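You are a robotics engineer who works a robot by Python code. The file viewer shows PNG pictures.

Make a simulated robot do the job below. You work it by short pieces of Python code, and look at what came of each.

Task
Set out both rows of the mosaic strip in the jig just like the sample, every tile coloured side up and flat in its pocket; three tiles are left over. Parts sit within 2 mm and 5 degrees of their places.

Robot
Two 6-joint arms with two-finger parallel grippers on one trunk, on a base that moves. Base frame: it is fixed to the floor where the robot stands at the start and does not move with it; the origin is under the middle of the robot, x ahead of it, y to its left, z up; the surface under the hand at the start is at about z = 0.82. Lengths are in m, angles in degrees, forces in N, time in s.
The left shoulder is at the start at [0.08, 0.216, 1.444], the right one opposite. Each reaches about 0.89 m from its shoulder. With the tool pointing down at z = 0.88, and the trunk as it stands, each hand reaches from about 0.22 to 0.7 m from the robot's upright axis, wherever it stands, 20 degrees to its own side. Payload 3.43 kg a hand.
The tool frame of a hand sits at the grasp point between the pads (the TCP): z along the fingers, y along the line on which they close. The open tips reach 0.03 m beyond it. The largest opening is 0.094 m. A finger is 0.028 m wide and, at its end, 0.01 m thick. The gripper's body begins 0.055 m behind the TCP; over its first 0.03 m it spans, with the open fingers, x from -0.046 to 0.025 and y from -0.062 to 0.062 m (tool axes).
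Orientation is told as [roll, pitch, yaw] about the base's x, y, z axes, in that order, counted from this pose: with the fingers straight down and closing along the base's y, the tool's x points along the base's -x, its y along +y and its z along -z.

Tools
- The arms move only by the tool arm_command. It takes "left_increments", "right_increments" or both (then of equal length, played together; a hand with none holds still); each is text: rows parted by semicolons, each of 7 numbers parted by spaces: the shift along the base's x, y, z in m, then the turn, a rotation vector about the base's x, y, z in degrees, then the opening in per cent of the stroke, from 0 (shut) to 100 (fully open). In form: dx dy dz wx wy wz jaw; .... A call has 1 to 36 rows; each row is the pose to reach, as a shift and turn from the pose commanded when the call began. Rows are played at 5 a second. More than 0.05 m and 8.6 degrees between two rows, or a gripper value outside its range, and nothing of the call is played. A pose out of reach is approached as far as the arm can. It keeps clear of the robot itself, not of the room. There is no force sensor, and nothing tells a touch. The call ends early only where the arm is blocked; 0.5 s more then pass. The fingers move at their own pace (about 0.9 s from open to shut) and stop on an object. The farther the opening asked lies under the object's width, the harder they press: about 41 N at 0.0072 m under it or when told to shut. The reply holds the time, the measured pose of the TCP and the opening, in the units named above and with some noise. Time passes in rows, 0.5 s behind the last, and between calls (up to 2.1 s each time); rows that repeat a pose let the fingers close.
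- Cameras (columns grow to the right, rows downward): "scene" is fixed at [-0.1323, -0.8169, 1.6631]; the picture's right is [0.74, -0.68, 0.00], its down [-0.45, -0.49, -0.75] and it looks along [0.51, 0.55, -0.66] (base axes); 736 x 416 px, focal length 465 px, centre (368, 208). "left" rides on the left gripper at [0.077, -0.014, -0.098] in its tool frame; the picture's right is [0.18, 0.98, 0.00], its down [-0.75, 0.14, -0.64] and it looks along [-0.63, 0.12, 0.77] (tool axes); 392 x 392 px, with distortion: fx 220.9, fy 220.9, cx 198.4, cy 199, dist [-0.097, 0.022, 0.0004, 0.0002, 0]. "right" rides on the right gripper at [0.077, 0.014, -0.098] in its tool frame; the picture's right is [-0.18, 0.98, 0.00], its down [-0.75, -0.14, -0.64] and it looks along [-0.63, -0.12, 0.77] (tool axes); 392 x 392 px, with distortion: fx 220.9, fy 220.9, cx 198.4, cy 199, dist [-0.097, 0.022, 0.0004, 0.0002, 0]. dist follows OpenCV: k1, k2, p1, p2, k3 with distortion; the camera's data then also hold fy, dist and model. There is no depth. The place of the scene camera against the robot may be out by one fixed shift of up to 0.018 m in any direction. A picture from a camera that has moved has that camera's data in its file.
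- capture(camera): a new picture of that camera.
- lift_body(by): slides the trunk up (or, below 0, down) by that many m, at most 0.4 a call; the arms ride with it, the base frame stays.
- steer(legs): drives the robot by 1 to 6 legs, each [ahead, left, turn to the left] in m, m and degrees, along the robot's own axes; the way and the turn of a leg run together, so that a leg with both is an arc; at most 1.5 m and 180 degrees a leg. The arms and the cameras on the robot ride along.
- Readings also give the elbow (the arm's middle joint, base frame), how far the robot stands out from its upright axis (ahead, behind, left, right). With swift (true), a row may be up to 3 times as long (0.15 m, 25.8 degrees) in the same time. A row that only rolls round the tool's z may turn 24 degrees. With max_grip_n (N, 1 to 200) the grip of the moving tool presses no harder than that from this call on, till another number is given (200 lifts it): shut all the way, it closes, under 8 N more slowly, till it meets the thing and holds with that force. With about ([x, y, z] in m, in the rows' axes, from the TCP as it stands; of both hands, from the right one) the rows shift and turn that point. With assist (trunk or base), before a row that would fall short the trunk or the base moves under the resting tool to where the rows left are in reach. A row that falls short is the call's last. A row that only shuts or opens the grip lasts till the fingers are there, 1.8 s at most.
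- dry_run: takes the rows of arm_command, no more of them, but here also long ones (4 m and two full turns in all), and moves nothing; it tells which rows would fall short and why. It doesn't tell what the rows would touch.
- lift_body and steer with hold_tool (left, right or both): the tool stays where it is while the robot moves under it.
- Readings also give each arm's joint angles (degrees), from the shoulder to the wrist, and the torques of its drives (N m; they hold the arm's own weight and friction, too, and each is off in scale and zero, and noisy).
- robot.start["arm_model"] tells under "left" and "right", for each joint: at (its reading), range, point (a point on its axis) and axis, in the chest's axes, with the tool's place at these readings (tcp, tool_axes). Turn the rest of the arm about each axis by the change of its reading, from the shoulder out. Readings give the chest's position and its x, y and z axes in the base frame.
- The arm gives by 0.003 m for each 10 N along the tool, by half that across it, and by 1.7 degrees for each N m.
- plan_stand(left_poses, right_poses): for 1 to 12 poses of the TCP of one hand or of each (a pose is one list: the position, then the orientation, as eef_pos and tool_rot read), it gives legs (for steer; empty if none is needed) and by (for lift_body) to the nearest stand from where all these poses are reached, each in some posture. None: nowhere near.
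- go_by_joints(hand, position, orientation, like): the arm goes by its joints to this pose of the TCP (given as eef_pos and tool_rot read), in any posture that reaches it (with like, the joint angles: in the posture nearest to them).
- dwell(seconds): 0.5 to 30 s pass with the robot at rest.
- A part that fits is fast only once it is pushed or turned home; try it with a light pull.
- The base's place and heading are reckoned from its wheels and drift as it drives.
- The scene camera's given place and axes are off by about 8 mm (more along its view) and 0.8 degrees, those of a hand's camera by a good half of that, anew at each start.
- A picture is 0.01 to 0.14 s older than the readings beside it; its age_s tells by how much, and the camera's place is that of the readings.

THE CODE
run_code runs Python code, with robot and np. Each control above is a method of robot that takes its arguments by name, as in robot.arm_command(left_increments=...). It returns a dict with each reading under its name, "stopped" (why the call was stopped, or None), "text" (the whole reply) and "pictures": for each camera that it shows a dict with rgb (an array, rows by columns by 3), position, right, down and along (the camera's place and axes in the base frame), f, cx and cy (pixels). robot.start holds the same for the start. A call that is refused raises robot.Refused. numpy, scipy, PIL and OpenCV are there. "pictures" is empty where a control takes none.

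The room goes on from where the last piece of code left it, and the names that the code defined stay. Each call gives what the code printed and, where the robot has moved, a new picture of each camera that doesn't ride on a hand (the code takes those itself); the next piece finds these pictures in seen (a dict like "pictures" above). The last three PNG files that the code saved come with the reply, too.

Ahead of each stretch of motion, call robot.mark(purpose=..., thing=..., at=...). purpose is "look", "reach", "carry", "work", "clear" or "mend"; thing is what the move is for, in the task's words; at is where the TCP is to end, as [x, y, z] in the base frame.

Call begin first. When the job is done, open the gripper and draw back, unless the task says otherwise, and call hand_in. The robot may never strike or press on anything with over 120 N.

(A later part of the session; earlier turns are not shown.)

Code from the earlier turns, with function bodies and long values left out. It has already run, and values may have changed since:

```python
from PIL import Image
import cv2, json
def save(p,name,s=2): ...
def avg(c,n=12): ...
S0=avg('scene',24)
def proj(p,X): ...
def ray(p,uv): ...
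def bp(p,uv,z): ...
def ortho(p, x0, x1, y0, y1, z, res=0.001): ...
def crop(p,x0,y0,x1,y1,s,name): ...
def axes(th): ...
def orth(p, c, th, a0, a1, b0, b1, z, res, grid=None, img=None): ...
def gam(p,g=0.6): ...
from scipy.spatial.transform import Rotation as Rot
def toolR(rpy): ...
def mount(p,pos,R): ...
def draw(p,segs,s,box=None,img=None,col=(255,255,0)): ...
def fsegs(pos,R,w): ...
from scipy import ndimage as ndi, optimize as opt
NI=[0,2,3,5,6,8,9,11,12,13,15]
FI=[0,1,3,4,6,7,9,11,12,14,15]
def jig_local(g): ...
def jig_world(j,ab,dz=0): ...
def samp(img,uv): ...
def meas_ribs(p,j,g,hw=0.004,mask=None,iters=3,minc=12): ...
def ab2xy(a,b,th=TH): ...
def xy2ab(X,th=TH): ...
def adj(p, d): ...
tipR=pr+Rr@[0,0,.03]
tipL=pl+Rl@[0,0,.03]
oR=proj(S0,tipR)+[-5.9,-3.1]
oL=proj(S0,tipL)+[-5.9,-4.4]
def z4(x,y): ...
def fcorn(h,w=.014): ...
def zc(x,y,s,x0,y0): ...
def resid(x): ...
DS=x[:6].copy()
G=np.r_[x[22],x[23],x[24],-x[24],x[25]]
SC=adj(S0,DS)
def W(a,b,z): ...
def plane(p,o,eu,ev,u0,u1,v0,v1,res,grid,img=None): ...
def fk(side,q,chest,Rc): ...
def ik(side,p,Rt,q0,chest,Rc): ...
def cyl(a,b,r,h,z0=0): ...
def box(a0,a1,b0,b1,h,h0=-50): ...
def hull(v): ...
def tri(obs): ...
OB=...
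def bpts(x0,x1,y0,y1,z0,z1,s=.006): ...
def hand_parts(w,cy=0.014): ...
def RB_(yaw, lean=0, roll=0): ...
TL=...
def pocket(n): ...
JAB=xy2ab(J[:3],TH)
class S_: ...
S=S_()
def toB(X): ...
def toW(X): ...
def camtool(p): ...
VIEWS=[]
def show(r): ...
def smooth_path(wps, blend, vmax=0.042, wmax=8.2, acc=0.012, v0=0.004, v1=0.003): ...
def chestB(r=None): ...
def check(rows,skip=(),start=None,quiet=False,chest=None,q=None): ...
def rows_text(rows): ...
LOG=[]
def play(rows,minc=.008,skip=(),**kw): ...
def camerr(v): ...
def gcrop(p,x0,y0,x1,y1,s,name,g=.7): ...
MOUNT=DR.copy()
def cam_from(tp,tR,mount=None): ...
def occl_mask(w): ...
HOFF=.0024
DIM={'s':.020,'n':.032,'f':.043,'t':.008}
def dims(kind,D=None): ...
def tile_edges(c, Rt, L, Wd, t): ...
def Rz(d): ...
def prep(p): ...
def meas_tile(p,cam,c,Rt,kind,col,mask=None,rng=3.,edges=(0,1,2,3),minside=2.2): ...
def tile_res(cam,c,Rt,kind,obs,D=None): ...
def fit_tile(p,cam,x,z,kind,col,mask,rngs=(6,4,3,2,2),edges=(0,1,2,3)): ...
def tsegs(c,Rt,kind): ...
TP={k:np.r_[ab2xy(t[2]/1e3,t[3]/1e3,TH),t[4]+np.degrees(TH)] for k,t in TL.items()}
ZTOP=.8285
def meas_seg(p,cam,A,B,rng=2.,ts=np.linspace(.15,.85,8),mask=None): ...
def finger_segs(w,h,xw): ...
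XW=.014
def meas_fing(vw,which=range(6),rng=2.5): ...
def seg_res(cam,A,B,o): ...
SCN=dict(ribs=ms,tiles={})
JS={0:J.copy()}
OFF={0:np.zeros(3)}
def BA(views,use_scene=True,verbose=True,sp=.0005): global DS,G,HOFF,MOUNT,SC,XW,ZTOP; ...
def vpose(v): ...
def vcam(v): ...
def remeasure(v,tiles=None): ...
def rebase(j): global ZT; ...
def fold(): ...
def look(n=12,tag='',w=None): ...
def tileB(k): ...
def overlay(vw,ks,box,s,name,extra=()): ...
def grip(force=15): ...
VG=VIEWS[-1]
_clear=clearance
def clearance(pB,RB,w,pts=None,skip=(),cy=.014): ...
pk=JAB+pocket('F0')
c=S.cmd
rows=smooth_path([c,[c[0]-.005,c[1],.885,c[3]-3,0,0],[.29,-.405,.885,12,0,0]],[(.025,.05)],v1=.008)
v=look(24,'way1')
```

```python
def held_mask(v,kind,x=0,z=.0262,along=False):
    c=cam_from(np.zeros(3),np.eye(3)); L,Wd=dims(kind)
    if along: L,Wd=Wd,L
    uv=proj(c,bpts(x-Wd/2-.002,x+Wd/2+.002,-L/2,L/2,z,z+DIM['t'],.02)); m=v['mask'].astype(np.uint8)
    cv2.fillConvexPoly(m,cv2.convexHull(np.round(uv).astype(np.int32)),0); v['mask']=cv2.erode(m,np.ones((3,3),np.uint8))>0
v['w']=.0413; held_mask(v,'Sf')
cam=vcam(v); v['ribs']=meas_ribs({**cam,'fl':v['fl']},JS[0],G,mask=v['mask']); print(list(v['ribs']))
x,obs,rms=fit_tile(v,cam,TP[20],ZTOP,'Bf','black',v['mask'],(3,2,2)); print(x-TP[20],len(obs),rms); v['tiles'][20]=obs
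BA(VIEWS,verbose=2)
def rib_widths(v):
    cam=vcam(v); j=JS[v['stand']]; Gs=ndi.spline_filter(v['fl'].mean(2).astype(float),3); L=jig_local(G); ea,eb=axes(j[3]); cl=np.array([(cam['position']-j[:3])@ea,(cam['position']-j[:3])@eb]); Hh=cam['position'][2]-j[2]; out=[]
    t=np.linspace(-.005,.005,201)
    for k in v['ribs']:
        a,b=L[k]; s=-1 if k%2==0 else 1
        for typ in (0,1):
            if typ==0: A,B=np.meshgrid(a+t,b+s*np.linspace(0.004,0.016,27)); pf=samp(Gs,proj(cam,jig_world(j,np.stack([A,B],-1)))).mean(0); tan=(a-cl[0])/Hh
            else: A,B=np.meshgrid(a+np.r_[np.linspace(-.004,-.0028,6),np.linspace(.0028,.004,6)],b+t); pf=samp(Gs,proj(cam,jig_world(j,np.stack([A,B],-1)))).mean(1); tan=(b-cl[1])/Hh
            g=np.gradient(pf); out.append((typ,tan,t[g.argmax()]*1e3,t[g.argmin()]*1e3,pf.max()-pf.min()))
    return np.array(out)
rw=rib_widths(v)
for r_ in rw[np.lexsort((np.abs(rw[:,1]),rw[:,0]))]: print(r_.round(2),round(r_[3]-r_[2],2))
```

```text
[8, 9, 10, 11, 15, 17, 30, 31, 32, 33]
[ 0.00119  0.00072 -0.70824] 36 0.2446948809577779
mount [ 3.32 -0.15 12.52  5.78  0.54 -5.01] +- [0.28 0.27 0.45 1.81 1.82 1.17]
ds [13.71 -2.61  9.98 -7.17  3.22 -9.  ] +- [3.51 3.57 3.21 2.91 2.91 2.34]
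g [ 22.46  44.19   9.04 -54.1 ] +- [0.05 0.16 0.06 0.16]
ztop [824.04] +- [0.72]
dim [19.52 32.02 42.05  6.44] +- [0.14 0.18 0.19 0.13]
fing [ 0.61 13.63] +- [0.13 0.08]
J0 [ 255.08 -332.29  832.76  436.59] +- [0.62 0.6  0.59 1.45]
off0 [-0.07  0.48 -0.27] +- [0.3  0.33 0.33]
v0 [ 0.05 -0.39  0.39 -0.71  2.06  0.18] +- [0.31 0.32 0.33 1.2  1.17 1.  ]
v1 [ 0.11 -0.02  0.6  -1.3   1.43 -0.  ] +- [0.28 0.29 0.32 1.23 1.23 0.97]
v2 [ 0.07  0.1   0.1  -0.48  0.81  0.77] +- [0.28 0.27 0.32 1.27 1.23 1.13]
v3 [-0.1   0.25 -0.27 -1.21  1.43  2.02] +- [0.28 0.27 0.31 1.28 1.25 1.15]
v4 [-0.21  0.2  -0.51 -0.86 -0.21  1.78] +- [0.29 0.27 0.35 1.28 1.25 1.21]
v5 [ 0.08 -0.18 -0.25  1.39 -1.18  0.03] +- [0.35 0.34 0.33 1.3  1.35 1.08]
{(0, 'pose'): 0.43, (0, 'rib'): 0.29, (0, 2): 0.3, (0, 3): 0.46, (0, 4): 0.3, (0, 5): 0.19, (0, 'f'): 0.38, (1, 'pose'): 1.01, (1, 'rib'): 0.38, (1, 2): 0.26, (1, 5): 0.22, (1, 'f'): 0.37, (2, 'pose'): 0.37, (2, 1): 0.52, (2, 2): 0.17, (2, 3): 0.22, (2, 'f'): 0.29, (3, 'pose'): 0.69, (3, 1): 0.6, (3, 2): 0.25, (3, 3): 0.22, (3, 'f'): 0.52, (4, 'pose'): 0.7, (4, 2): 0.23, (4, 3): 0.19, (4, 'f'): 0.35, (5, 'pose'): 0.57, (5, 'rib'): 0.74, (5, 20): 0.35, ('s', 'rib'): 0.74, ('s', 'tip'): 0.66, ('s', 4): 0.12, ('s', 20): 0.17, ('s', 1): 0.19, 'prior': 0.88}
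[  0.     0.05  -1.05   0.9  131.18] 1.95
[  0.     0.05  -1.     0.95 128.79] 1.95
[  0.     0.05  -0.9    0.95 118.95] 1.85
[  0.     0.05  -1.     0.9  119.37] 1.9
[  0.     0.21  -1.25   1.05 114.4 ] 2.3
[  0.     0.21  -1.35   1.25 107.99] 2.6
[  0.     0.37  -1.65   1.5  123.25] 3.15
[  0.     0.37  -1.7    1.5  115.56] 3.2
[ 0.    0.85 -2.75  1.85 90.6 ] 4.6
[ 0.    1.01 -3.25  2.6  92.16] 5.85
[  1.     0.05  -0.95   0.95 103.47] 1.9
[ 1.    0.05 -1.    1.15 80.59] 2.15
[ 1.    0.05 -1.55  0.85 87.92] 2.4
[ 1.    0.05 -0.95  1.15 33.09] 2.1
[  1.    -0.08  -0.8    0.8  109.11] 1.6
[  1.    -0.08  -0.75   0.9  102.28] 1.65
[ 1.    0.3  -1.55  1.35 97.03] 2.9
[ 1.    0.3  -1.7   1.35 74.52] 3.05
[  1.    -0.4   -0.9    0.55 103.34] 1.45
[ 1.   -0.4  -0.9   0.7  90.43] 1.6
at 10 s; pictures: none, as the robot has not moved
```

```python
RH=.0036; RTH=.0015
JS[0][2]+=RH/2     # jig z is the rib top from here on
def rib_items():
    it=[]  # (typ, index, line id, position along): typ 0 rib (a const), 1 T-bar (b const)
    for row,I in((0,NI),(1,FI)):
        for i in I:
            for f in(.17,.39,.61,.83): it.append((0,i,row,f))
            for e in(0,1):
                for s in(-1,1): it.append((1,i,row*2+e,s*.0033))
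    return np.array(it)
RIT=rib_items()
def rib_pts(it,g,th,side):
    g=np.asarray(g); typ=it[:,0]==0; r=it[:,2].astype(int); gb=g[1:]
    a=it[:,1]*g[0]+np.where(typ,side*th/2,it[:,3])
    b=np.where(typ,gb[np.minimum(2*r,2)]*(1-it[:,3])+gb[np.minimum(2*r+1,3)]*it[:,3],gb[r]+side*th/2)
    return np.stack([a,b],1)
def meas_ribe(p,cam,j,mask=None,rng=.0015):
    if 'gs' not in p: p['gs']=ndi.spline_filter((p['fl'].min(2)*.5+p['fl'].mean(2)*.5).astype(float),3)
    ea,eb=axes(j[3]); cl=np.array([(cam['position']-j[:3])@ea,(cam['position']-j[:3])@eb]); Hh=cam['position'][2]-j[2]; H,Wi=p['gs'].shape
    C=rib_pts(RIT,G,0,0); out=[]; t=np.arange(-rng,rng+1e-6,.00005)
    uc=proj(cam,jig_world(j,C)); ok=(uc>4).all(1)&(uc[:,0]<Wi-5)&(uc[:,1]<H-5)
    for k in np.where(ok)[0]:
        ty=int(RIT[k,0]); tan=(C[k,ty]-cl[ty])/Hh; nd=np.eye(2)[ty]; td=np.eye(2)[1-ty]
        if np.hypot(*(C[k]-cl))/Hh>1.35: continue
        for side in(-1,1):
            far=side*tan>=0
            if not far and abs(tan)>.1: continue
            c=C[k]+side*RTH/2*nd; ss=np.linspace(-1,1,7)*(.003 if ty==0 else .0007)
            uv=proj(cam,jig_world(j,c+side*t[:,None,None]*nd+ss[None,:,None]*td))
            if uv.min()<2 or uv[...,0].max()>Wi-3 or uv[...,1].max()>H-3: continue
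            if mask is not None and not mask[np.round(uv[...,1]).astype(int),np.round(uv[...,0]).astype(int)].all(): continue
            pf=samp(p['gs'],uv).mean(1); gm=-(pf[8:]-pf[:-8]); tt=t[4:-4]; kk=gm.argmax()
            if kk==0 or kk==len(gm)-1 or gm[kk]<7: continue
            m=gm>.7*gm[kk]; lab=ndi.label(m)[0]; m=lab==lab[kk]; wv=(gm-.7*gm[kk])*m; d=(wv*tt).sum()/wv.sum()
            u=proj(cam,jig_world(j,[c+side*d*nd,c+side*d*nd+.002*td])); tn=u[1]-u[0]; tn/=np.linalg.norm(tn)
            out.append((k,side,0 if far else 1,*u[0],tn[1],-tn[0]))
    return np.array(out).reshape(-1,7)
def ribe_res(cam,j,g,th,o):
    X=jig_world(j,rib_pts(RIT[o[:,0].astype(int)],g,th,o[:,1])); X[:,2]-=o[:,2]*RH*.6
    return ((proj(cam,X)-o[:,3:5])*o[:,5:7]).sum(1)
def remeasure(v,tiles=None,rng=.0015):
    cam=vcam(v)
    for k in list(v['tiles']) if tiles is None else tiles:
        v['tiles'][k]=meas_tile(v,cam,np.r_[TP[k][:2],ZTOP],Rz(TP[k][2]),TL[k][1],TL[k][0],v['mask'],2)
    v['ribe']=meas_ribe(v,cam,JS[v['stand']],v['mask'],rng)
def BA(views,verbose=1,sp=.0005,fix=()):
    global MOUNT,DS,SC,G,ZTOP,HOFF,XW,RTH
    names=[];vals=[]
    def add(n,v): names.append((n,len(np.atleast_1d(v)))); vals.append(np.atleast_1d(v).astype(float))
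    add('mount',MOUNT); add('ds',DS); add('g',[G[0],G[1],G[2],G[4],RTH]); add('ztop',ZTOP); add('dim',[DIM[k] for k in 'snft']); add('fing',[HOFF,XW])
    stands=sorted({v['stand'] for v in views}|{0})
    for s in stands: add('J%d'%s,JS[s]); add('off%d'%s,OFF[s])
    tk=sorted({k for v in views for k in v.get('tiles',{})},key=str)
    for k in tk: add('T%s'%k,TP[k]*[1,1,np.pi/180])
    for i,v in enumerate(views): add('v%d'%i,v.get('d',np.zeros(6)))
    sl={};o=0
    for n,l in names: sl[n]=slice(o,o+l); o+=l
    xi=np.concatenate(vals)
    def fv(x,i):
        v=views[i]; g_=x[sl['g']]; g=np.array([g_[0],g_[1],g_[2],-g_[2],g_[3]]); D=dict(zip('snft',x[sl['dim']])); z=x[sl['ztop']][0]; m=x[sl['mount']]; r={}
        d=x[sl['v%d'%i]]; p=v['cp']+x[sl['off%d'%v['stand']]]+d[:3]; R=Rot.from_rotvec(d[3:]).as_matrix()@v['cR']; cam=cam_from(p,R,m)
        r[i,'pose']=np.r_[d[:3]/sp,d[3:]/np.radians(.15),(p-v['tp'])/.0009,(p-v['r']['right_eef_pos'])/.0009,Rot.from_matrix(R@v['tR'].T).as_rotvec()/np.radians(.1)]
        if len(v.get('ribe',())): r[i,'rib']=ribe_res(cam,x[sl['J%d'%v['stand']]],g,g_[4],v['ribe'])/.5
        for k,obs in v.get('tiles',{}).items():
            t=x[sl['T%s'%k]]; r[i,k]=tile_res(cam,np.r_[t[:2],z],Rz(np.degrees(t[2])),TL[k][1],obs,D)/(1.2 if TL[k][0]=='black' else .7)
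        if v.get('fing'):
            c0=cam_from(np.zeros(3),np.eye(3),m); sg=finger_segs(v['w'],*x[sl['fing']]); r[i,'f']=np.concatenate([seg_res(c0,*sg[j],ob) for j,ob in v['fing'].items()])/.6
        return r
    def fg(x):
        g_=x[sl['g']]; g=np.array([g_[0],g_[1],g_[2],-g_[2],g_[3]]); D=dict(zip('snft',x[sl['dim']])); z=x[sl['ztop']][0]; m=x[sl['mount']]; r={}
        ds=x[sl['ds']]; Sc=adj(S0,ds)
        r['s','rib']=(proj(Sc,jig_world(x[sl['J0']],jig_local(g),-.001))-np.array(list(SCN['ribs'].values()))).ravel()/.6
        r['s','tip']=np.r_[proj(Sc,tipR)-oR,proj(Sc,tipL)-oL]/1.
        for k,obs in SCN['tiles'].items():
            if k in tk and all(v['stand']==0 for v in views if k in v['tiles']):
                t=x[sl['T%s'%k]]; r['s',k]=tile_res(Sc,np.r_[t[:2],z],Rz(np.degrees(t[2])),TL[k][1],obs,D)/1.2
        r['prior']=np.r_[ds[:3]/[.008,.008,.012],ds[3:]/np.radians(.6),m[:3]/[.004,.004,.01],m[3:]/np.radians(.4),(x[sl['fing']]-[.001,.0138])/[.003,.0005],(D['t']-.0065)/.002,(D['n']-.032)/.005,(g_[4]-.0015)/.001]
        for s in stands:
            if s: r['zj',s]=np.array([x[sl['J%d'%s]][2]-x[sl['J0']][2]])/.0005
        return r
    cat=lambda r:np.concatenate(list(r.values()))
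    f=lambda x:np.concatenate([cat(fv(x,i)) for i in range(len(views))]+[cat(fg(x))])
    def jac(x):
        blocks=[]
        for i in list(range(len(views)))+[-1]:
            ff=(lambda y:cat(fg(y))) if i<0 else (lambda y:cat(fv(y,i)))
            use=[n for n,l in names if n[0]!='v'] if i<0 else ['mount','g','ztop','dim','fing','J%d'%views[i]['stand'],'off%d'%views[i]['stand'],'v%d'%i]+['T%s'%k for k in views[i]['tiles']]
            r0=ff(x); B=np.zeros((len(r0),len(x)))
            for n in use:
                for c in range(sl[n].start,sl[n].stop): y=x.copy(); y[c]+=1e-6; B[:,c]=(ff(y)-r0)/1e-6
            blocks.append(B)
        return np.vstack(blocks)
    x=xi.copy()
    for it in range(4):
        r=f(x); Jm=jac(x); w=1/(1+(r/1.5)**2); A=Jm.T@(Jm*w[:,None])+np.eye(len(x))*1e2; x=x-np.linalg.solve(A,Jm.T@(w*r))
    sd=np.sqrt(np.diag(np.linalg.inv(A)))
    MOUNT=x[sl['mount']].copy(); DS=x[sl['ds']].copy(); SC=adj(S0,DS); g_=x[sl['g']]; G=np.array([g_[0],g_[1],g_[2],-g_[2],g_[3]]); RTH=g_[4]; ZTOP=x[sl['ztop']][0]; DIM.update(zip('snft',x[sl['dim']])); HOFF,XW=x[sl['fing']]
    for s in stands: JS[s]=x[sl['J%d'%s]].copy(); OFF[s]=x[sl['off%d'%s]].copy()
    for k in tk: TP[k]=x[sl['T%s'%k]]*[1,1,180/np.pi]
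    for i,v in enumerate(views): v['d']=x[sl['v%d'%i]].copy()
    if verbose:
        for n,l in names:
            if n[0]!='T' and (n[0]!='v' or verbose>1): print(n,(x[sl[n]]*1e3).round(2),'+-',(sd[sl[n]]*1e3).round(2))
        rr={}
        for i in range(len(views)): rr.update(fv(x,i))
        rr.update(fg(x)); print({k:(len(r),round(float(np.sqrt(np.mean(r**2))),2)) for k,r in rr.items() if len(r) and np.sqrt(np.mean(r**2))>(.75 if verbose<3 else 0)})
for it in range(2):
    for vw in VIEWS: remeasure(vw,rng=.0022 if it==0 else .0015)
    BA(VIEWS,verbose=3*it)
def ribsegs(j,z=0):
    sg=[]
    for I,b0,b1 in((NI,G[1],G[2]),(FI,G[3],G[4])):
        for i in I:
            a=i*G[0]; h=RTH/2
            sg.append(jig_world(j,[[a-h,b0-h],[a-.005,b0-h],[a-.005,b0+h],[a+.005,b0+h],[a+.005,b0-h],[a+h,b0-h],[a+h,b1+h],[a+.005,b1+h],[a+.005,b1-h],[a-.005,b1-h],[a-.005,b1+h],[a-h,b1+h],[a-h,b0-h]],z))
    return sg
overlay(v,[20],(0,0,300,270),5,'c1.png',ribsegs(JS[0]))
```

```text
mount [ 3.55 -0.01 12.65  7.01 -0.93 -5.92] +- [0.29 0.28 0.45 1.89 1.91 1.19]
ds [11.95 -1.43 10.48 -6.31  4.62 -9.27] +- [4.27 4.26 3.86 3.48 3.56 2.93]
g [ 22.49  44.17   9.03 -53.86   1.86] +- [0.05 0.16 0.06 0.17 0.07]
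ztop [824.14] +- [0.79]
dim [19.6  32.01 42.15  6.47] +- [0.15 0.19 0.22 0.13]
fing [ 0.58 13.62] +- [0.13 0.08]
J0 [ 254.82 -332.22  833.49  436.27] +- [0.68 0.64 0.61 1.51]
off0 [-0.07  0.51 -0.35] +- [0.34 0.36 0.36]
v0 [ 0.09 -0.18  0.47 -0.38  0.82 -0.59] +- [0.32 0.32 0.34 1.3  1.36 1.02]
v1 [ 0.26  0.08  0.93 -1.26  1.68 -0.33] +- [0.29 0.29 0.33 1.36 1.36 1.03]
v2 [ 0.03  0.    0.03 -0.35  0.44  0.89] +- [0.29 0.27 0.32 1.41 1.32 1.17]
v3 [-0.1   0.12 -0.27 -0.96  1.16  1.63] +- [0.29 0.27 0.32 1.44 1.34 1.31]
v4 [-0.3   0.06 -0.36 -0.69 -0.13  1.58] +- [0.3  0.27 0.34 1.43 1.36 1.33]
v5 [ 0.   -0.09 -0.23  0.87 -0.59  0.53] +- [0.37 0.34 0.33 1.46 1.37 1.13]
{(0, 'pose'): (15, 0.49), (0, 'rib'): (56, 0.4), (0, 2): (36, 0.27), (0, 3): (36, 0.39), (0, 4): (36, 0.29), (0, 5): (36, 0.18), (0, 'f'): (30, 0.39), (1, 'pose'): (15, 0.95), (1, 'rib'): (50, 0.53), (1, 2): (45, 0.21), (1, 5): (45, 0.21), (1, 'f'): (38, 0.35), (2, 'pose'): (15, 0.28), (2, 'rib'): (1, 0.4), (2, 1): (36, 0.39), (2, 2): (45, 0.14), (2, 3): (36, 0.18), (2, 'f'): (38, 0.28), (3, 'pose'): (15, 0.58), (3, 1): (32, 0.41), (3, 2): (45, 0.19), (3, 3): (36, 0.19), (3, 'f'): (33, 0.53), (4, 'pose'): (15, 0.59), (4, 2): (45, 0.21), (4, 3): (45, 0.16), (4, 'f'): (14, 0.36), (5, 'pose'): (15, 0.45), (5, 'rib'): (73, 0.53), (5, 20): (36, 0.25), ('s', 'rib'): (88, 0.42), ('s', 'tip'): (4, 0.41), ('s', 4): (36, 0.11), ('s', 20): (36, 0.15), ('s', 1): (36, 0.17), 'prior': (17, 0.72)}
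at 10 s; pictures: c1.png
```

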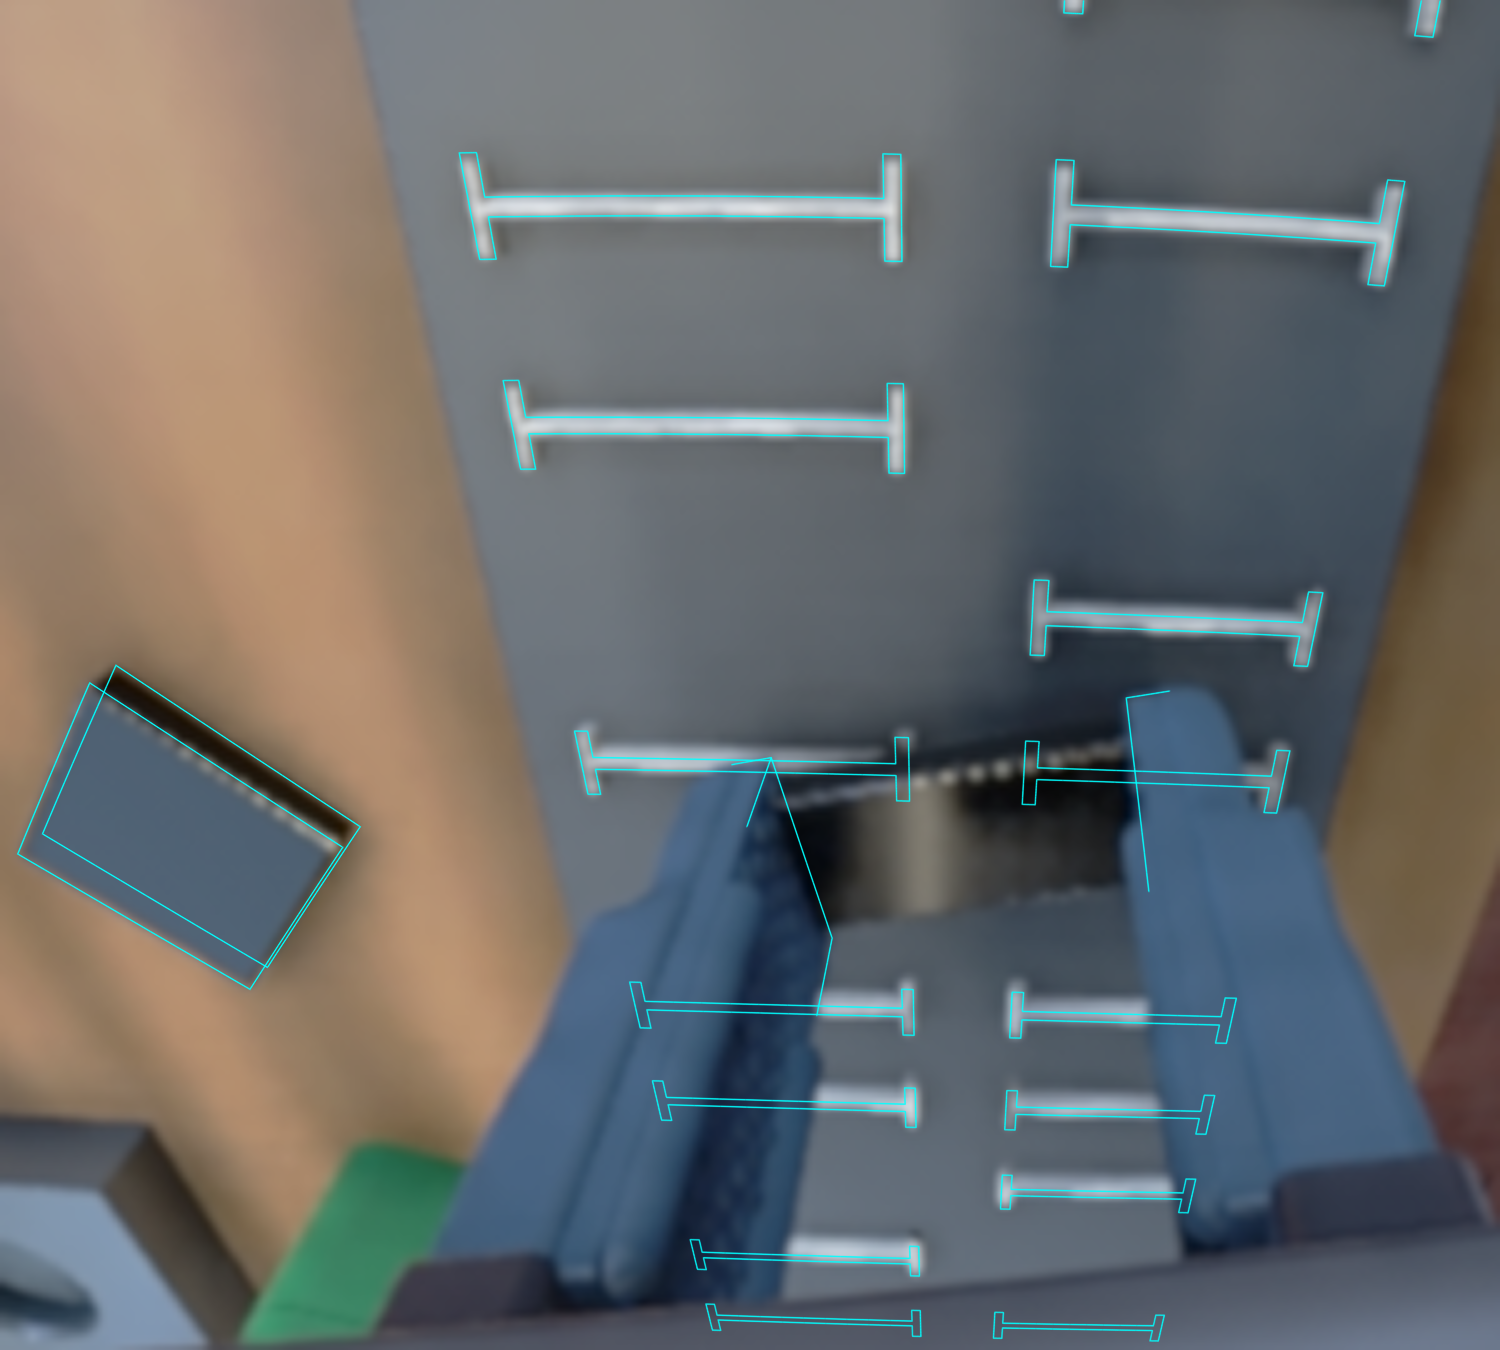

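```python
fold(); rebase(JS[0]); ZT=ZTOP-DIM['t']
def inhand_table(v,k,along=False):
    # tile still lies on the bench: its pose in the tool frame
    p_,R_=vpose(v); cam=vcam(v); col,kind=TL[k][:2]
    ya=np.degrees(np.arctan2(R_[1,1],R_[0,1]))+(90 if along else 0)
    tip=p_+R_@[0,0,.028]; yh=np.r_[R_[:2,1],0]; c0=np.r_[TP[k][:2],0]; c0=c0-yh*((c0-np.r_[tip[:2],0])@yh)
    x,obs,rms=fit_tile(v,cam,np.r_[c0[:2],ya],ZTOP,kind,col,v['mask'],(3,2,2),edges=(1,3) if along else (0,2))
    c=R_.T@(np.r_[x[:2],ZTOP]-p_); c[1]=0
    return c,R_.T@Rz(x[2]),(x[2]-ya,len(obs),rms)
IH=inhand_table(VG,1); print(IH[0],IH[2],'protrusion',IH[0][2]+DIM['t']-.03)
def target(pname,ih,yaw,zbot,lean=0):
    # TCP (bench) that puts the held tile's centre over the pocket with its underside at zbot
    R=RB_(yaw,lean); pc=np.r_[JAB+pocket(pname),zbot+DIM['t']]
    return np.r_[pc-R@ih[0],yaw,lean,0]
tg=target('F0',IH,0,JS[0][2]+.009); print(tg)
c=S.cmd
rows=smooth_path([c,[tg[0]+.01,tg[1],.885,0,0,0],tg],.02,v0=.008)
play(rows)
v=look(24,'hoverF0',.0413); held_mask(v,'Sf',IH[0][0],IH[0][2]); remeasure(v,[],.0022); print(len(v['ribe']),camerr(v))
overlay(v,[],(40,0,392,270),4,'c1.png',ribsegs(JS[0]))
```

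```text
Traceback (most recent call last):
  File "code24", line 11, in <module>
    IH=inhand_table(VG,1); print(IH[0],IH[2],'protrusion',IH[0][2]+DIM['t']-.03)
  File "code24", line 9, in inhand_table
    c=R_.T@(np.r_[x[:2],ZTOP]-p_); c[1]=0
                  ~^^^^
TypeError: 'NoneType' object is not subscriptable
at 10 s; pictures: none, as the robot has not moved
```

```python
print(VG['tag'],VG['w'])
p_,R_=vpose(VG); cam=vcam(VG); ya=np.degrees(np.arctan2(R_[1,1],R_[0,1])); print(ya,TP[1],p_)
obs=meas_tile(VG,cam,np.r_[TP[1][:2],ZTOP],Rz(ya),'Sf','black',VG['mask'],3,(0,2)); print(obs)
im=gam(VG,.7); im[~VG['mask']]//=2
t,b=tile_edges(np.r_[TP[1][:2],ZTOP],Rz(ya),*dims('Sf'),DIM['t'])
Image.fromarray(draw(cam,[np.r_[t,t[:1]],np.r_[b,b[:1]]],8,(110,110,280,230),im,(0,255,255))).save('c1.png')
```

```text
grip1 0.0413
169.21740293240933 [  0.65535  -0.10128 -10.75383] [ 0.6553  -0.10027  0.84889]
[[  0.        1.        0.12    215.8907  144.2074   -0.1613   -0.9869 ]
 [  0.        1.        0.215   209.14905 145.22997  -0.1613   -0.9869 ]
 [  0.        1.        0.31    202.44163 146.21908  -0.1613   -0.9869 ]
 [  0.        1.        0.405   195.80484 147.37691  -0.1613   -0.9869 ]
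 [  0.        1.        0.5     189.22091 148.57515  -0.1613   -0.9869 ]
 [  0.        1.        0.595   182.67537 149.70638  -0.1613   -0.9869 ]
 [  0.        1.        0.69    176.16744 150.74784  -0.1613   -0.9869 ]
 [  0.        1.        0.785   169.71474 151.79039  -0.1613   -0.9869 ]
 [  0.        1.        0.88    163.31385 152.79708  -0.1613   -0.9869 ]
 [  2.        0.        0.12    170.4015  184.49051   0.14581   0.98931]
 [  2.        0.        0.215   176.49495 183.44835   0.14581   0.98931]
 [  2.        0.        0.31    182.6769  182.65673   0.14581   0.98931]
 [  2.        0.        0.405   188.82836 181.32384   0.14581   0.98931]
 [  2.        0.        0.5     195.09825 180.47674   0.14581   0.98931]
 [  2.        0.        0.595   201.4255  179.71832   0.14581   0.98931]
 [  2.        0.        0.69    207.69491 178.28525   0.14581   0.98931]
 [  2.        0.        0.785   214.02493 177.00017   0.14581   0.98931]
 [  2.        0.        0.88    220.45054 176.12003   0.14581   0.98931]]
at 10 s; pictures: c1.png
```

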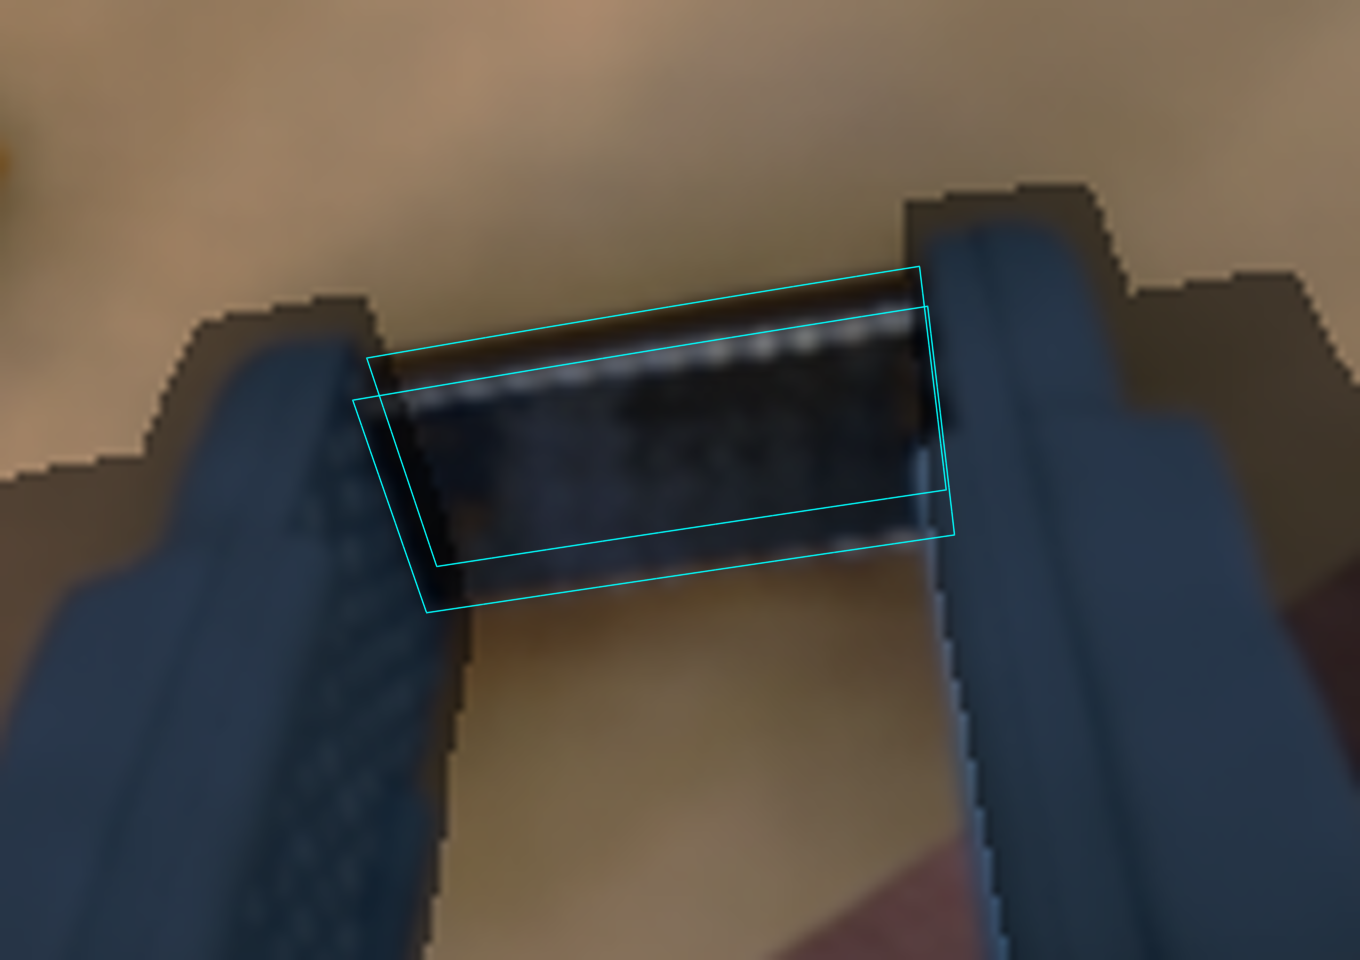

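```python
def inhand_table(v,k,along=False):
    p_,R_=vpose(v); cam=vcam(v); col,kind=TL[k][:2]
    ya=np.degrees(np.arctan2(R_[1,1],R_[0,1]))+(90 if along else 0)
    yh=np.r_[R_[:2,1],0]; xh=np.array([yh[1],-yh[0],0]); tip=p_+R_@[0,0,.028]; o=np.r_[tip[:2],ZTOP]
    x=np.array([(np.r_[TP[k][:2],ZTOP]-o)@xh,0.]); ed=(1,3) if along else (0,2)
    for rng in(3,2,2):
        obs=meas_tile(v,cam,o+x[0]*xh,Rz(ya+x[1]),kind,col,v['mask'],rng,ed)
        s=opt.least_squares(lambda y:tile_res(cam,o+y[0]*xh,Rz(ya+y[1]),kind,obs),x,x_scale=[1e-3,1],loss='soft_l1',f_scale=.7); x=s.x
    c=R_.T@(o+x[0]*xh-p_); c[1]=0
    return c,R_.T@Rz(ya+x[1]),(round(x[1],2),len(obs),round(np.sqrt(np.mean(s.fun**2)),2))
IH=inhand_table(VG,1); print(IH[0],IH[2],'protrusion',IH[0][2]+DIM['t']-.03)
def target(pname,ih,yaw,zbot,lean=0):
    R=RB_(yaw,lean); pc=np.r_[JAB+pocket(pname),zbot+DIM['t']]
    return np.r_[pc-R@ih[0],yaw,lean,0]
tg=target('F0',IH,0,JS[0][2]+.009); print(tg)
c=S.cmd
rows=smooth_path([c,[tg[0]+.01,tg[1],.885,0,0,0],tg],.02,v0=.008)
play(rows)
v=look(24,'hoverF0',.0413); held_mask(v,'Sf',IH[0][0],IH[0][2]); remeasure(v,[],.0022); print(len(v['ribe']),camerr(v))
overlay(v,[],(40,0,392,270),4,'c1.png',ribsegs(JS[0]))
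```

```text
[0.00123 0.      0.02475] (np.float64(0.45), 18, np.float64(0.53)) protrusion 0.001219056143035184
[ 0.10191 -0.43753  0.8737   0.       0.       0.     ]
8 rows ik 0.0001 qmin [   6.  -17.  108.   -0. -109.  -60.] qmax [  35.    0.  124.   -0. -106.  -42.] [('jig', 11, 'finger', 7), ('board1', 52, 'finger', 7), ('green', 99, 'body', 0)]
  t 12.0 stop None err mm [ 6.6 -0.6  7.1] rot [-0.1, 0.1, 25.4] open 0.0413 chest z 1.3841 tq [-0.52, 4.49, 0.38, 7.26, -0.08, -0.13, -0.01]
3 (array([ 5.92, -0.1 ,  6.04]), array([0.06, 0.18, 0.33]))
at 12 s; pictures: scene, c1.png
```

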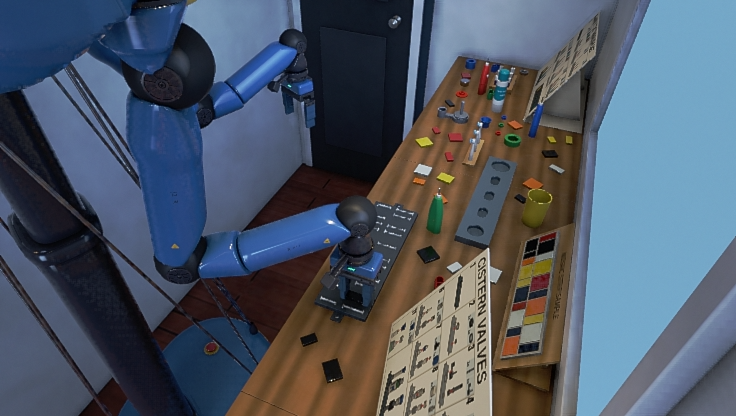

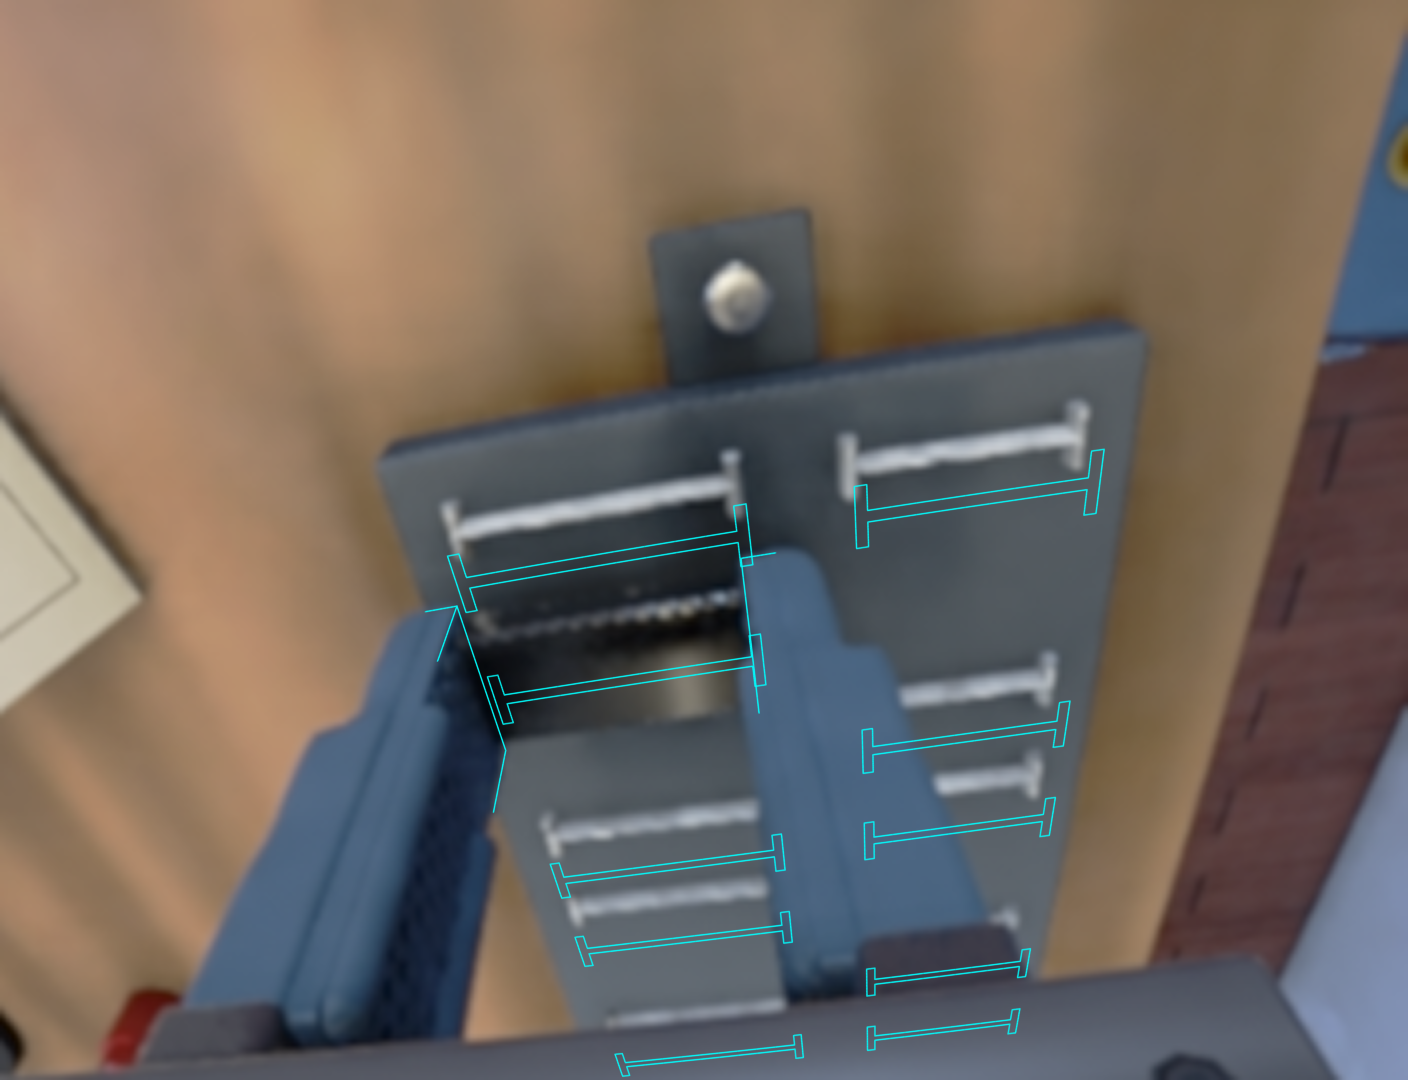

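```python
print(S.r['text']); print(rows.round(4))
print(robot.dry_run(right_increments='0 0 -0.005 0 0 0 0')['text'])
d=S.BM@np.array([-.006,0,-.017]); print(robot.dry_run(right_increments='%f %f %f 0 0 0 0'%tuple(d))['text'])
p=robot.capture(camera='right')['pictures']['right']; print(toB(camtool(p)[0]))
```

```text
clock: 12.0
left_eef_pos: [0.5677, 0.226, 0.9438]
left_tool_rot: [0.0, 0.0, 0.0]
left_opening: 0.094
left_joint angles: [1.2, 23.6, 0.0, 88.1, 0.0, -111.7, -1.2]
left_joint torques: [-0.02, 15.54, 0.27, 7.31, -0.1, 0.06, -0.01]
left_elbow: [0.2596, 0.2194, 1.0665]
right_eef_pos: [0.2856, -0.3532, 0.8808]
right_tool_rot: [-0.1, 0.1, 25.4]
right_opening: 0.0413
right_joint angles: [33.8, -16.5, 0.0, 123.9, -0.1, -107.5, -59.3]
right_joint torques: [-0.52, 4.49, 0.38, 7.26, -0.08, -0.13, -0.01]
right_elbow: [0.0239, -0.1765, 1.0266]
right hand out of reach, approached as far as the arm can: row 8 (row 8: the arm would meet the robot's body; short by 0.009 m and 0.0 degrees)
right joints allow a turn about the tool's z of: [230.0, -110.0]
trunk travel left (down, up): [-0.715, 0.125]
robot x, y, heading: [-0.002, 0.0018, 0.2]
stands out: [0.614, 0.332, 0.304, 0.407]
chest position: [-0.0005, -0.0001, 1.3841]
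chest axes: [[1.0, 0.0001, 0.0], [-0.0001, 1.0, 0.0], [0.0, 0.0, 1.0]]
[[ 0.2764 -0.4076  0.8847 11.281   0.      0.    ]
 [ 0.2548 -0.4115  0.8847  9.7995  0.      0.    ]
 [ 0.2235 -0.4172  0.8848  7.6557  0.      0.    ]
 [ 0.1863 -0.424   0.8849  5.0987  0.      0.    ]
 [ 0.1506 -0.4305  0.8849  2.6525  0.      0.    ]
 [ 0.1238 -0.4353  0.8845  0.8442  0.      0.    ]
 [ 0.1076 -0.4373  0.8787  0.0877  0.      0.    ]
 [ 0.1019 -0.4375  0.8737  0.      0.      0.    ]]
right hand would fall short: row 1 (row 1: the arm would meet the robot's body; short by 0.005 m and 0.0 degrees; no clear posture reaches the last pose from here; it does with the base 0.0 m ahead and 0.1 to the left; it does with the tool turned by [-14.0, 5.0, 0.0] degrees about the base axes; with assist the robot looks for a place from which the rows are in reach)
right hand would fall short: row 1 (row 1: the arm would meet the robot's body; short by 0.018 m and 0.0 degrees; the last pose is in reach with the trunk moved by -0.05 m; with assist the robot looks for a place from which the rows are in reach)
[ 0.10783 -0.43763  0.87974]
at 12 s; pictures: scene
```

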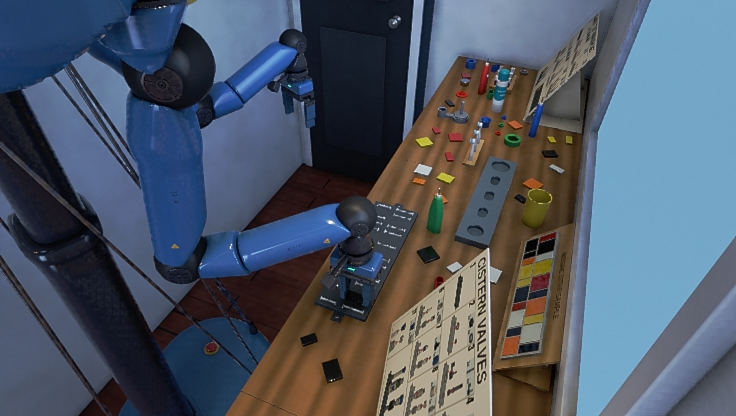

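```python
import re
# the aim is presumably where the arm stopped
S.cmd[:3]=0.5*(toB(v['tp'])+toB(S.r['right_eef_pos'])); VF0=v
ch=np.array(S.r['chest position']); sh=ch+[.0796,-.2156,0]
def dry(rows): return robot.dry_run(right_increments=rows_text(rows))['text']
def polar(q1,r,z):
    p=toB(np.r_[sh[:2]+r*np.array([np.cos(np.radians(q1)),-np.sin(np.radians(q1))]),z]); return np.r_[p,-q1-S.th,0,0]
for z in(.85,.89):
  for q1 in(-60,-45,-30,-15,0,15,30,45,60,75,90,104):
    pre=[polar(34,.45,.88)]+[polar(a,.45,.88) for a in np.linspace(34,q1,5)[1:]]
    rs=np.arange(.44,.10,-.02); t=dry(pre+[polar(q1,r,z) for r in rs])
    m=re.search(r'row (\d+): ([^;]*);',t)
    if m:
        i=int(m.group(1))-6
        q,e,pts=ik('right',polar(q1,rs[max(i,0)],z)[:3],RB_(-q1-S.th),[q1,0,0,100,0,-100,0],*chestB())
        print(z,q1,'first bad r',round(rs[i],2) if i>=0 else 'pre',m.group(2),q.round(0)[[1,3,5]])
    else: print(z,q1,t[:80])
```

```text
0.85 -60 first bad r pre the arm would meet the other arm [ 13.  86. -99.]
0.85 -45 every row is in reach
0.85 -30 every row is in reach
0.85 -15 every row is in reach
0.85 0 every row is in reach
0.85 15 first bad r 0.14 the arm would meet the robot's body [-35. 130. -94.]
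0.85 30 first bad r 0.22 the arm would meet the robot's body [ -22.  122. -100.]
0.85 45 first bad r 0.26 the arm would meet the robot's body [ -15.  117. -102.]
0.85 60 first bad r 0.26 the arm would meet the robot's body [ -15.  117. -102.]
0.85 75 first bad r 0.26 the arm would meet the robot's body [ -15.  117. -102.]
0.85 90 first bad r 0.26 the arm would meet the robot's body [ -15.  117. -102.]
0.85 104 first bad r 0.26 the arm would meet the robot's body [ -15.  117. -102.]
0.89 -60 first bad r pre the arm would meet the other arm [  14.   92. -106.]
0.89 -45 every row is in reach
0.89 -30 every row is in reach
0.89 -15 every row is in reach
0.89 0 every row is in reach
0.89 15 first bad r 0.14 the arm would meet the robot's body [ -35.  137. -102.]
0.89 30 first bad r 0.22 the arm would meet the robot's body [ -21.  129. -108.]
0.89 45 first bad r 0.24 the arm would meet the robot's body [ -17.  126. -109.]
0.89 60 first bad r 0.26 the arm would meet the robot's body [ -14.  124. -110.]
0.89 75 first bad r 0.26 the arm would meet the robot's body [ -14.  124. -110.]
0.89 90 first bad r 0.24 the arm would meet the robot's body [ -17.  126. -109.]
0.89 104 first bad r 0.26 the arm would meet the robot's body [ -14.  124. -110.]
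at 12 s; pictures: scene
```

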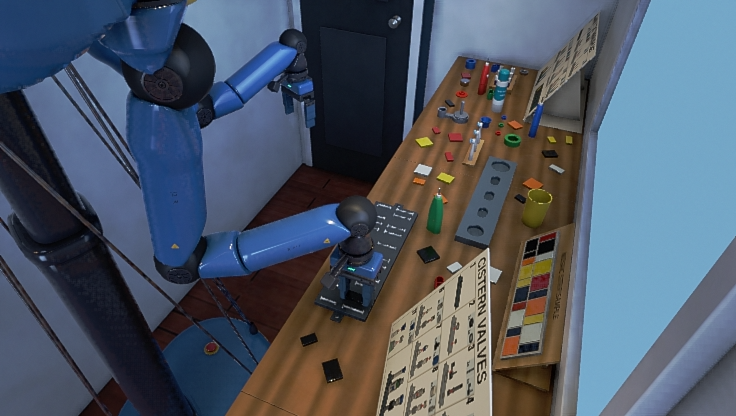

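```python
ZG=ZTOP-.0028+.03
for k,w0 in((11,32),(12,32),(13,42),(14,32),(15,42),(17,32),(16,42),(10,42),(18,32)):
    t=tileB(k) if k!=18 else np.array([.309,-.697,80]); print('T',k,t.round(3))
    res=[]
    for rot in(0,90,180,270):
        L,Wd=dims(TL[k][1]); w=(L if rot%180==0 else Wd)
        best=None
        for lean in(0,):
          for dy in(0,):
            for dx in(-.005,0,.005):
                yaw=t[2]+90+rot; R=RB_(yaw,lean); p=np.r_[t[:2],ZG]+R@[dx,dy,0]
                c=_clear(p,R,w+.009,skip=('cap2','cap3'))
                if best is None or c[0][0]>best[0][0][0]: best=(c,dx)
        print('   rot',rot,'yaw',round((yaw+180)%360-180),'dx',best[1],[(round(c*1e3),n,kk) for c,n,kk in best[0][:3]])
def sim_legs(pose,legs,n=10):
    # pose: a,b,heading(deg) in bench; legs as arcs
    out=[np.array(pose,float)]
    for f,l,t in legs:
        for i in range(n):
            a,b,h=out[-1]; hm=np.radians(h+t/n/2)
            out.append(np.array([a+(f*np.cos(hm)-l*np.sin(hm))/n,b+(f*np.sin(hm)+l*np.cos(hm))/n,h+t/n]))
    return np.array(out)
def shoulder(p): h=np.radians(p[2]); return p[:2]+np.array([.0796*np.cos(h)+.2156*np.sin(h),.0796*np.sin(h)-.2156*np.cos(h)])
def axis_for(shl,h): return np.r_[np.array(shl)-shoulder(np.array([0,0,h])),h]
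print(axis_for([.36,-.118],-66),axis_for([.71,-.235],-66), toB([0,0,0]),S.th)
```

```text
T 11 [  1.002  -0.635 138.92 ]
   rot 0 yaw -131 dx -0.005 [(6, 'spray', 'cam'), (6, 'blue', 'back'), (8, 'board2', 'finger')]
   rot 90 yaw -41 dx -0.005 [(5, 'blue', 'body'), (12, 'blue', 'finger'), (15, 'bluepin', 'body')]
   rot 180 yaw 49 dx 0 [(2, 'blue', 'cam'), (8, 'board2', 'finger'), (11, 'bluepin', 'cam')]
   rot 270 yaw 139 dx -0.005 [(1, 'board2', 'cam'), (5, 'blue', 'body'), (13, 'blue', 'finger')]
T 12 [ 0.958 -0.76  25.524]
   rot 0 yaw 116 dx 0.005 [(-3, 'wall', 'cam'), (-2, 'blue', 'back'), (8, 'bluepin', 'back')]
   rot 90 yaw -154 dx -0.005 [(-10, 'board2', 'cam'), (3, 'blue', 'body'), (13, 'bluepin', 'body')]
   rot 180 yaw -64 dx 0.005 [(4, 'blue', 'cam'), (7, 'bluepin', 'cam'), (9, 'blue', 'body')]
   rot 270 yaw 26 dx 0.005 [(3, 'blue', 'body'), (4, 'blue', 'back'), (13, 'bluepin', 'body')]
T 13 [ 0.979 -0.813  5.578]
   rot 0 yaw 96 dx -0.005 [(-45, 'wall', 'cam'), (12, 'board2', 'body'), (13, 'wall', 'wrist')]
   rot 90 yaw -174 dx -0.005 [(-27, 'board2', 'cam'), (-4, 'wall', 'body'), (8, 'wall', 'wrist')]
   rot 180 yaw -84 dx 0.005 [(2, 'blue', 'cam'), (6, 'wall', 'back'), (9, 'bluepin', 'cam')]
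   rot 270 yaw 6 dx -0.005 [(-3, 'wall', 'body'), (9, 'wall', 'wrist'), (11, 'board2', 'back')]
T 14 [ 0.874 -0.764 26.055]
   rot 0 yaw 116 dx -0.005 [(0, 'jamb', 'cam'), (0, 'sill', 'cam'), (2, 'wall', 'cam')]
   rot 90 yaw -154 dx -0.005 [(13, 'blue', 'cam'), (18, 'jamb', 'body'), (18, 'sill', 'body')]
   rot 180 yaw -64 dx 0.005 [(26, 'jamb', 'back'), (26, 'sill', 'back'), (37, 'jamb', 'body')]
   rot 270 yaw 26 dx -0.005 [(22, 'jamb', 'body'), (22, 'sill', 'body'), (35, 'sill', 'cam')]
T 15 [ 0.799 -0.793 62.224]
   rot 0 yaw 152 dx -0.005 [(-17, 'jamb', 'cam'), (-17, 'sill', 'cam'), (-6, 'sill', 'body')]
   rot 90 yaw -118 dx 0.005 [(-3, 'sill', 'back'), (8, 'jamb', 'body'), (8, 'sill', 'body')]
   rot 180 yaw -28 dx 0.005 [(-6, 'sill', 'body'), (-1, 'sill', 'back'), (6, 'jamb', 'back')]
   rot 270 yaw 62 dx -0.005 [(-26, 'sill', 'cam'), (-13, 'wall', 'cam'), (8, 'jamb', 'body')]
T 17 [ 0.618 -0.714 62.798]
   rot 0 yaw 153 dx -0.005 [(-3, 'block', 'finger'), (-2, 'cup', 'body'), (6, 'cup', 'back')]
   rot 90 yaw -117 dx 0.005 [(3, 'block', 'finger'), (4, 'cup', 'back'), (21, 'cup', 'body')]
   rot 180 yaw -27 dx -0.005 [(-3, 'block', 'finger'), (6, 'cup', 'body'), (21, 'cup', 'finger')]
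   rot 270 yaw 63 dx 0.005 [(11, 'cup', 'body'), (12, 'block', 'finger'), (24, 'cup', 'finger')]
T 16 [ 0.694 -0.737 60.912]
   rot 0 yaw 151 dx 0.005 [(15, 'block', 'finger'), (29, 'sill', 'cam'), (45, 'sill', 'body')]
   rot 90 yaw -119 dx -0.005 [(28, 'block', 'finger'), (44, 'sill', 'back'), (54, 'sill', 'body')]
   rot 180 yaw -29 dx -0.005 [(15, 'block', 'finger'), (45, 'sill', 'body'), (50, 'sill', 'back')]
   rot 270 yaw 61 dx -0.005 [(20, 'block', 'finger'), (23, 'sill', 'cam'), (44, 'wall', 'cam')]
T 10 [ 1.057 -0.392 41.791]
   rot 0 yaw 132 dx 0.005 [(25, 'varm', 'finger'), (27, 'valve', 'finger'), (37, 'disc', 'finger')]
   rot 90 yaw -138 dx 0.005 [(34, 'disc', 'finger'), (35, 'varm', 'finger'), (57, 'varm', 'back')]
   rot 180 yaw -48 dx -0.005 [(25, 'varm', 'finger'), (27, 'valve', 'finger'), (37, 'disc', 'finger')]
   rot 270 yaw 42 dx -0.005 [(34, 'disc', 'finger'), (35, 'varm', 'finger'), (52, 'vpin', 'cam')]
T 18 [ 0.309 -0.697 80.   ]
   rot 0 yaw 170 dx -0.005 [(10, 'sample', 'finger'), (46, 'sample', 'body'), (57, 'block', 'finger')]
   rot 90 yaw -100 dx 0.005 [(28, 'block', 'finger'), (28, 'sample', 'finger'), (52, 'sample', 'back')]
   rot 180 yaw -10 dx 0.005 [(10, 'sample', 'finger'), (46, 'sample', 'body'), (55, 'sample', 'back')]
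   rot 270 yaw 80 dx -0.005 [(28, 'block', 'finger'), (28, 'sample', 'finger'), (43, 'sample', 'cam')]
[  0.52458   0.04241 -66.     ] [  0.87458  -0.07459 -66.     ] [-0.00114  0.0027   0.     ] 24.996344746730706
at 12 s; pictures: none, as the robot has not moved
```

```python
def leg_to(p0,p1):
    t=p1[2]-p0[2]; hm=np.radians(p0[2]+t/2); d=np.array(p1[:2])-p0[:2]; k=1 if abs(t)<1e-6 else np.radians(t/2)/np.sin(np.radians(t/2))
    return [k*(d[0]*np.cos(hm)+d[1]*np.sin(hm)),k*(-d[0]*np.sin(hm)+d[1]*np.cos(hm)),t]
p0=np.r_[toB([0,0,0])[:2],-S.th]; p2=axis_for([.33,-.12],-66); p1=np.array([.04,.085,-31])
LEGS=[leg_to(p0,p1),leg_to(p1,p2)]; print(np.round(LEGS,3),p2)
for p in sim_legs(p0,LEGS,5):
    s=shoulder(p); d=S.cmd[:2]-s; print(p.round(3),'r %.3f q1 %.0f'%(np.linalg.norm(d),p[2]-np.degrees(np.arctan2(d[1],d[0]))))
dl=np.array([.292,.338,.912])-[.5677,.2263,.944]
rw_=smooth_path([[0,0,0,0,0,94],[dl[0]*.3,dl[1]*.3,dl[2],0,0,94],[*dl,0,0,94]],.04)
LT='; '.join('%.4f %.4f %.4f 0 0 0 100'%tuple(w[:3]) for w in rw_); print(len(rw_),robot.dry_run(left_increments=LT)['text'])
```

```text
[[ -0.002   0.092  -6.004]
 [  0.34    0.316 -35.   ]] [  0.49458   0.04041 -66.     ]
[ -0.001   0.003 -24.996] r 0.247 q1 34
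[  0.006   0.019 -26.197] r 0.261 q1 35
[  0.014   0.036 -27.398] r 0.275 q1 36
[  0.023   0.053 -28.599] r 0.289 q1 37
[  0.031   0.069 -29.799] r 0.303 q1 38
[  0.04    0.085 -31.   ] r 0.317 q1 39
[  0.132   0.099 -38.   ] r 0.321 q1 44
[  0.225   0.101 -45.   ] r 0.331 q1 49
[  0.317   0.092 -52.   ] r 0.346 q1 53
[  0.407   0.072 -59.   ] r 0.365 q1 56
[  0.495   0.04  -66.   ] r 0.388 q1 59
11 every row is in reach
at 12 s; pictures: scene
```

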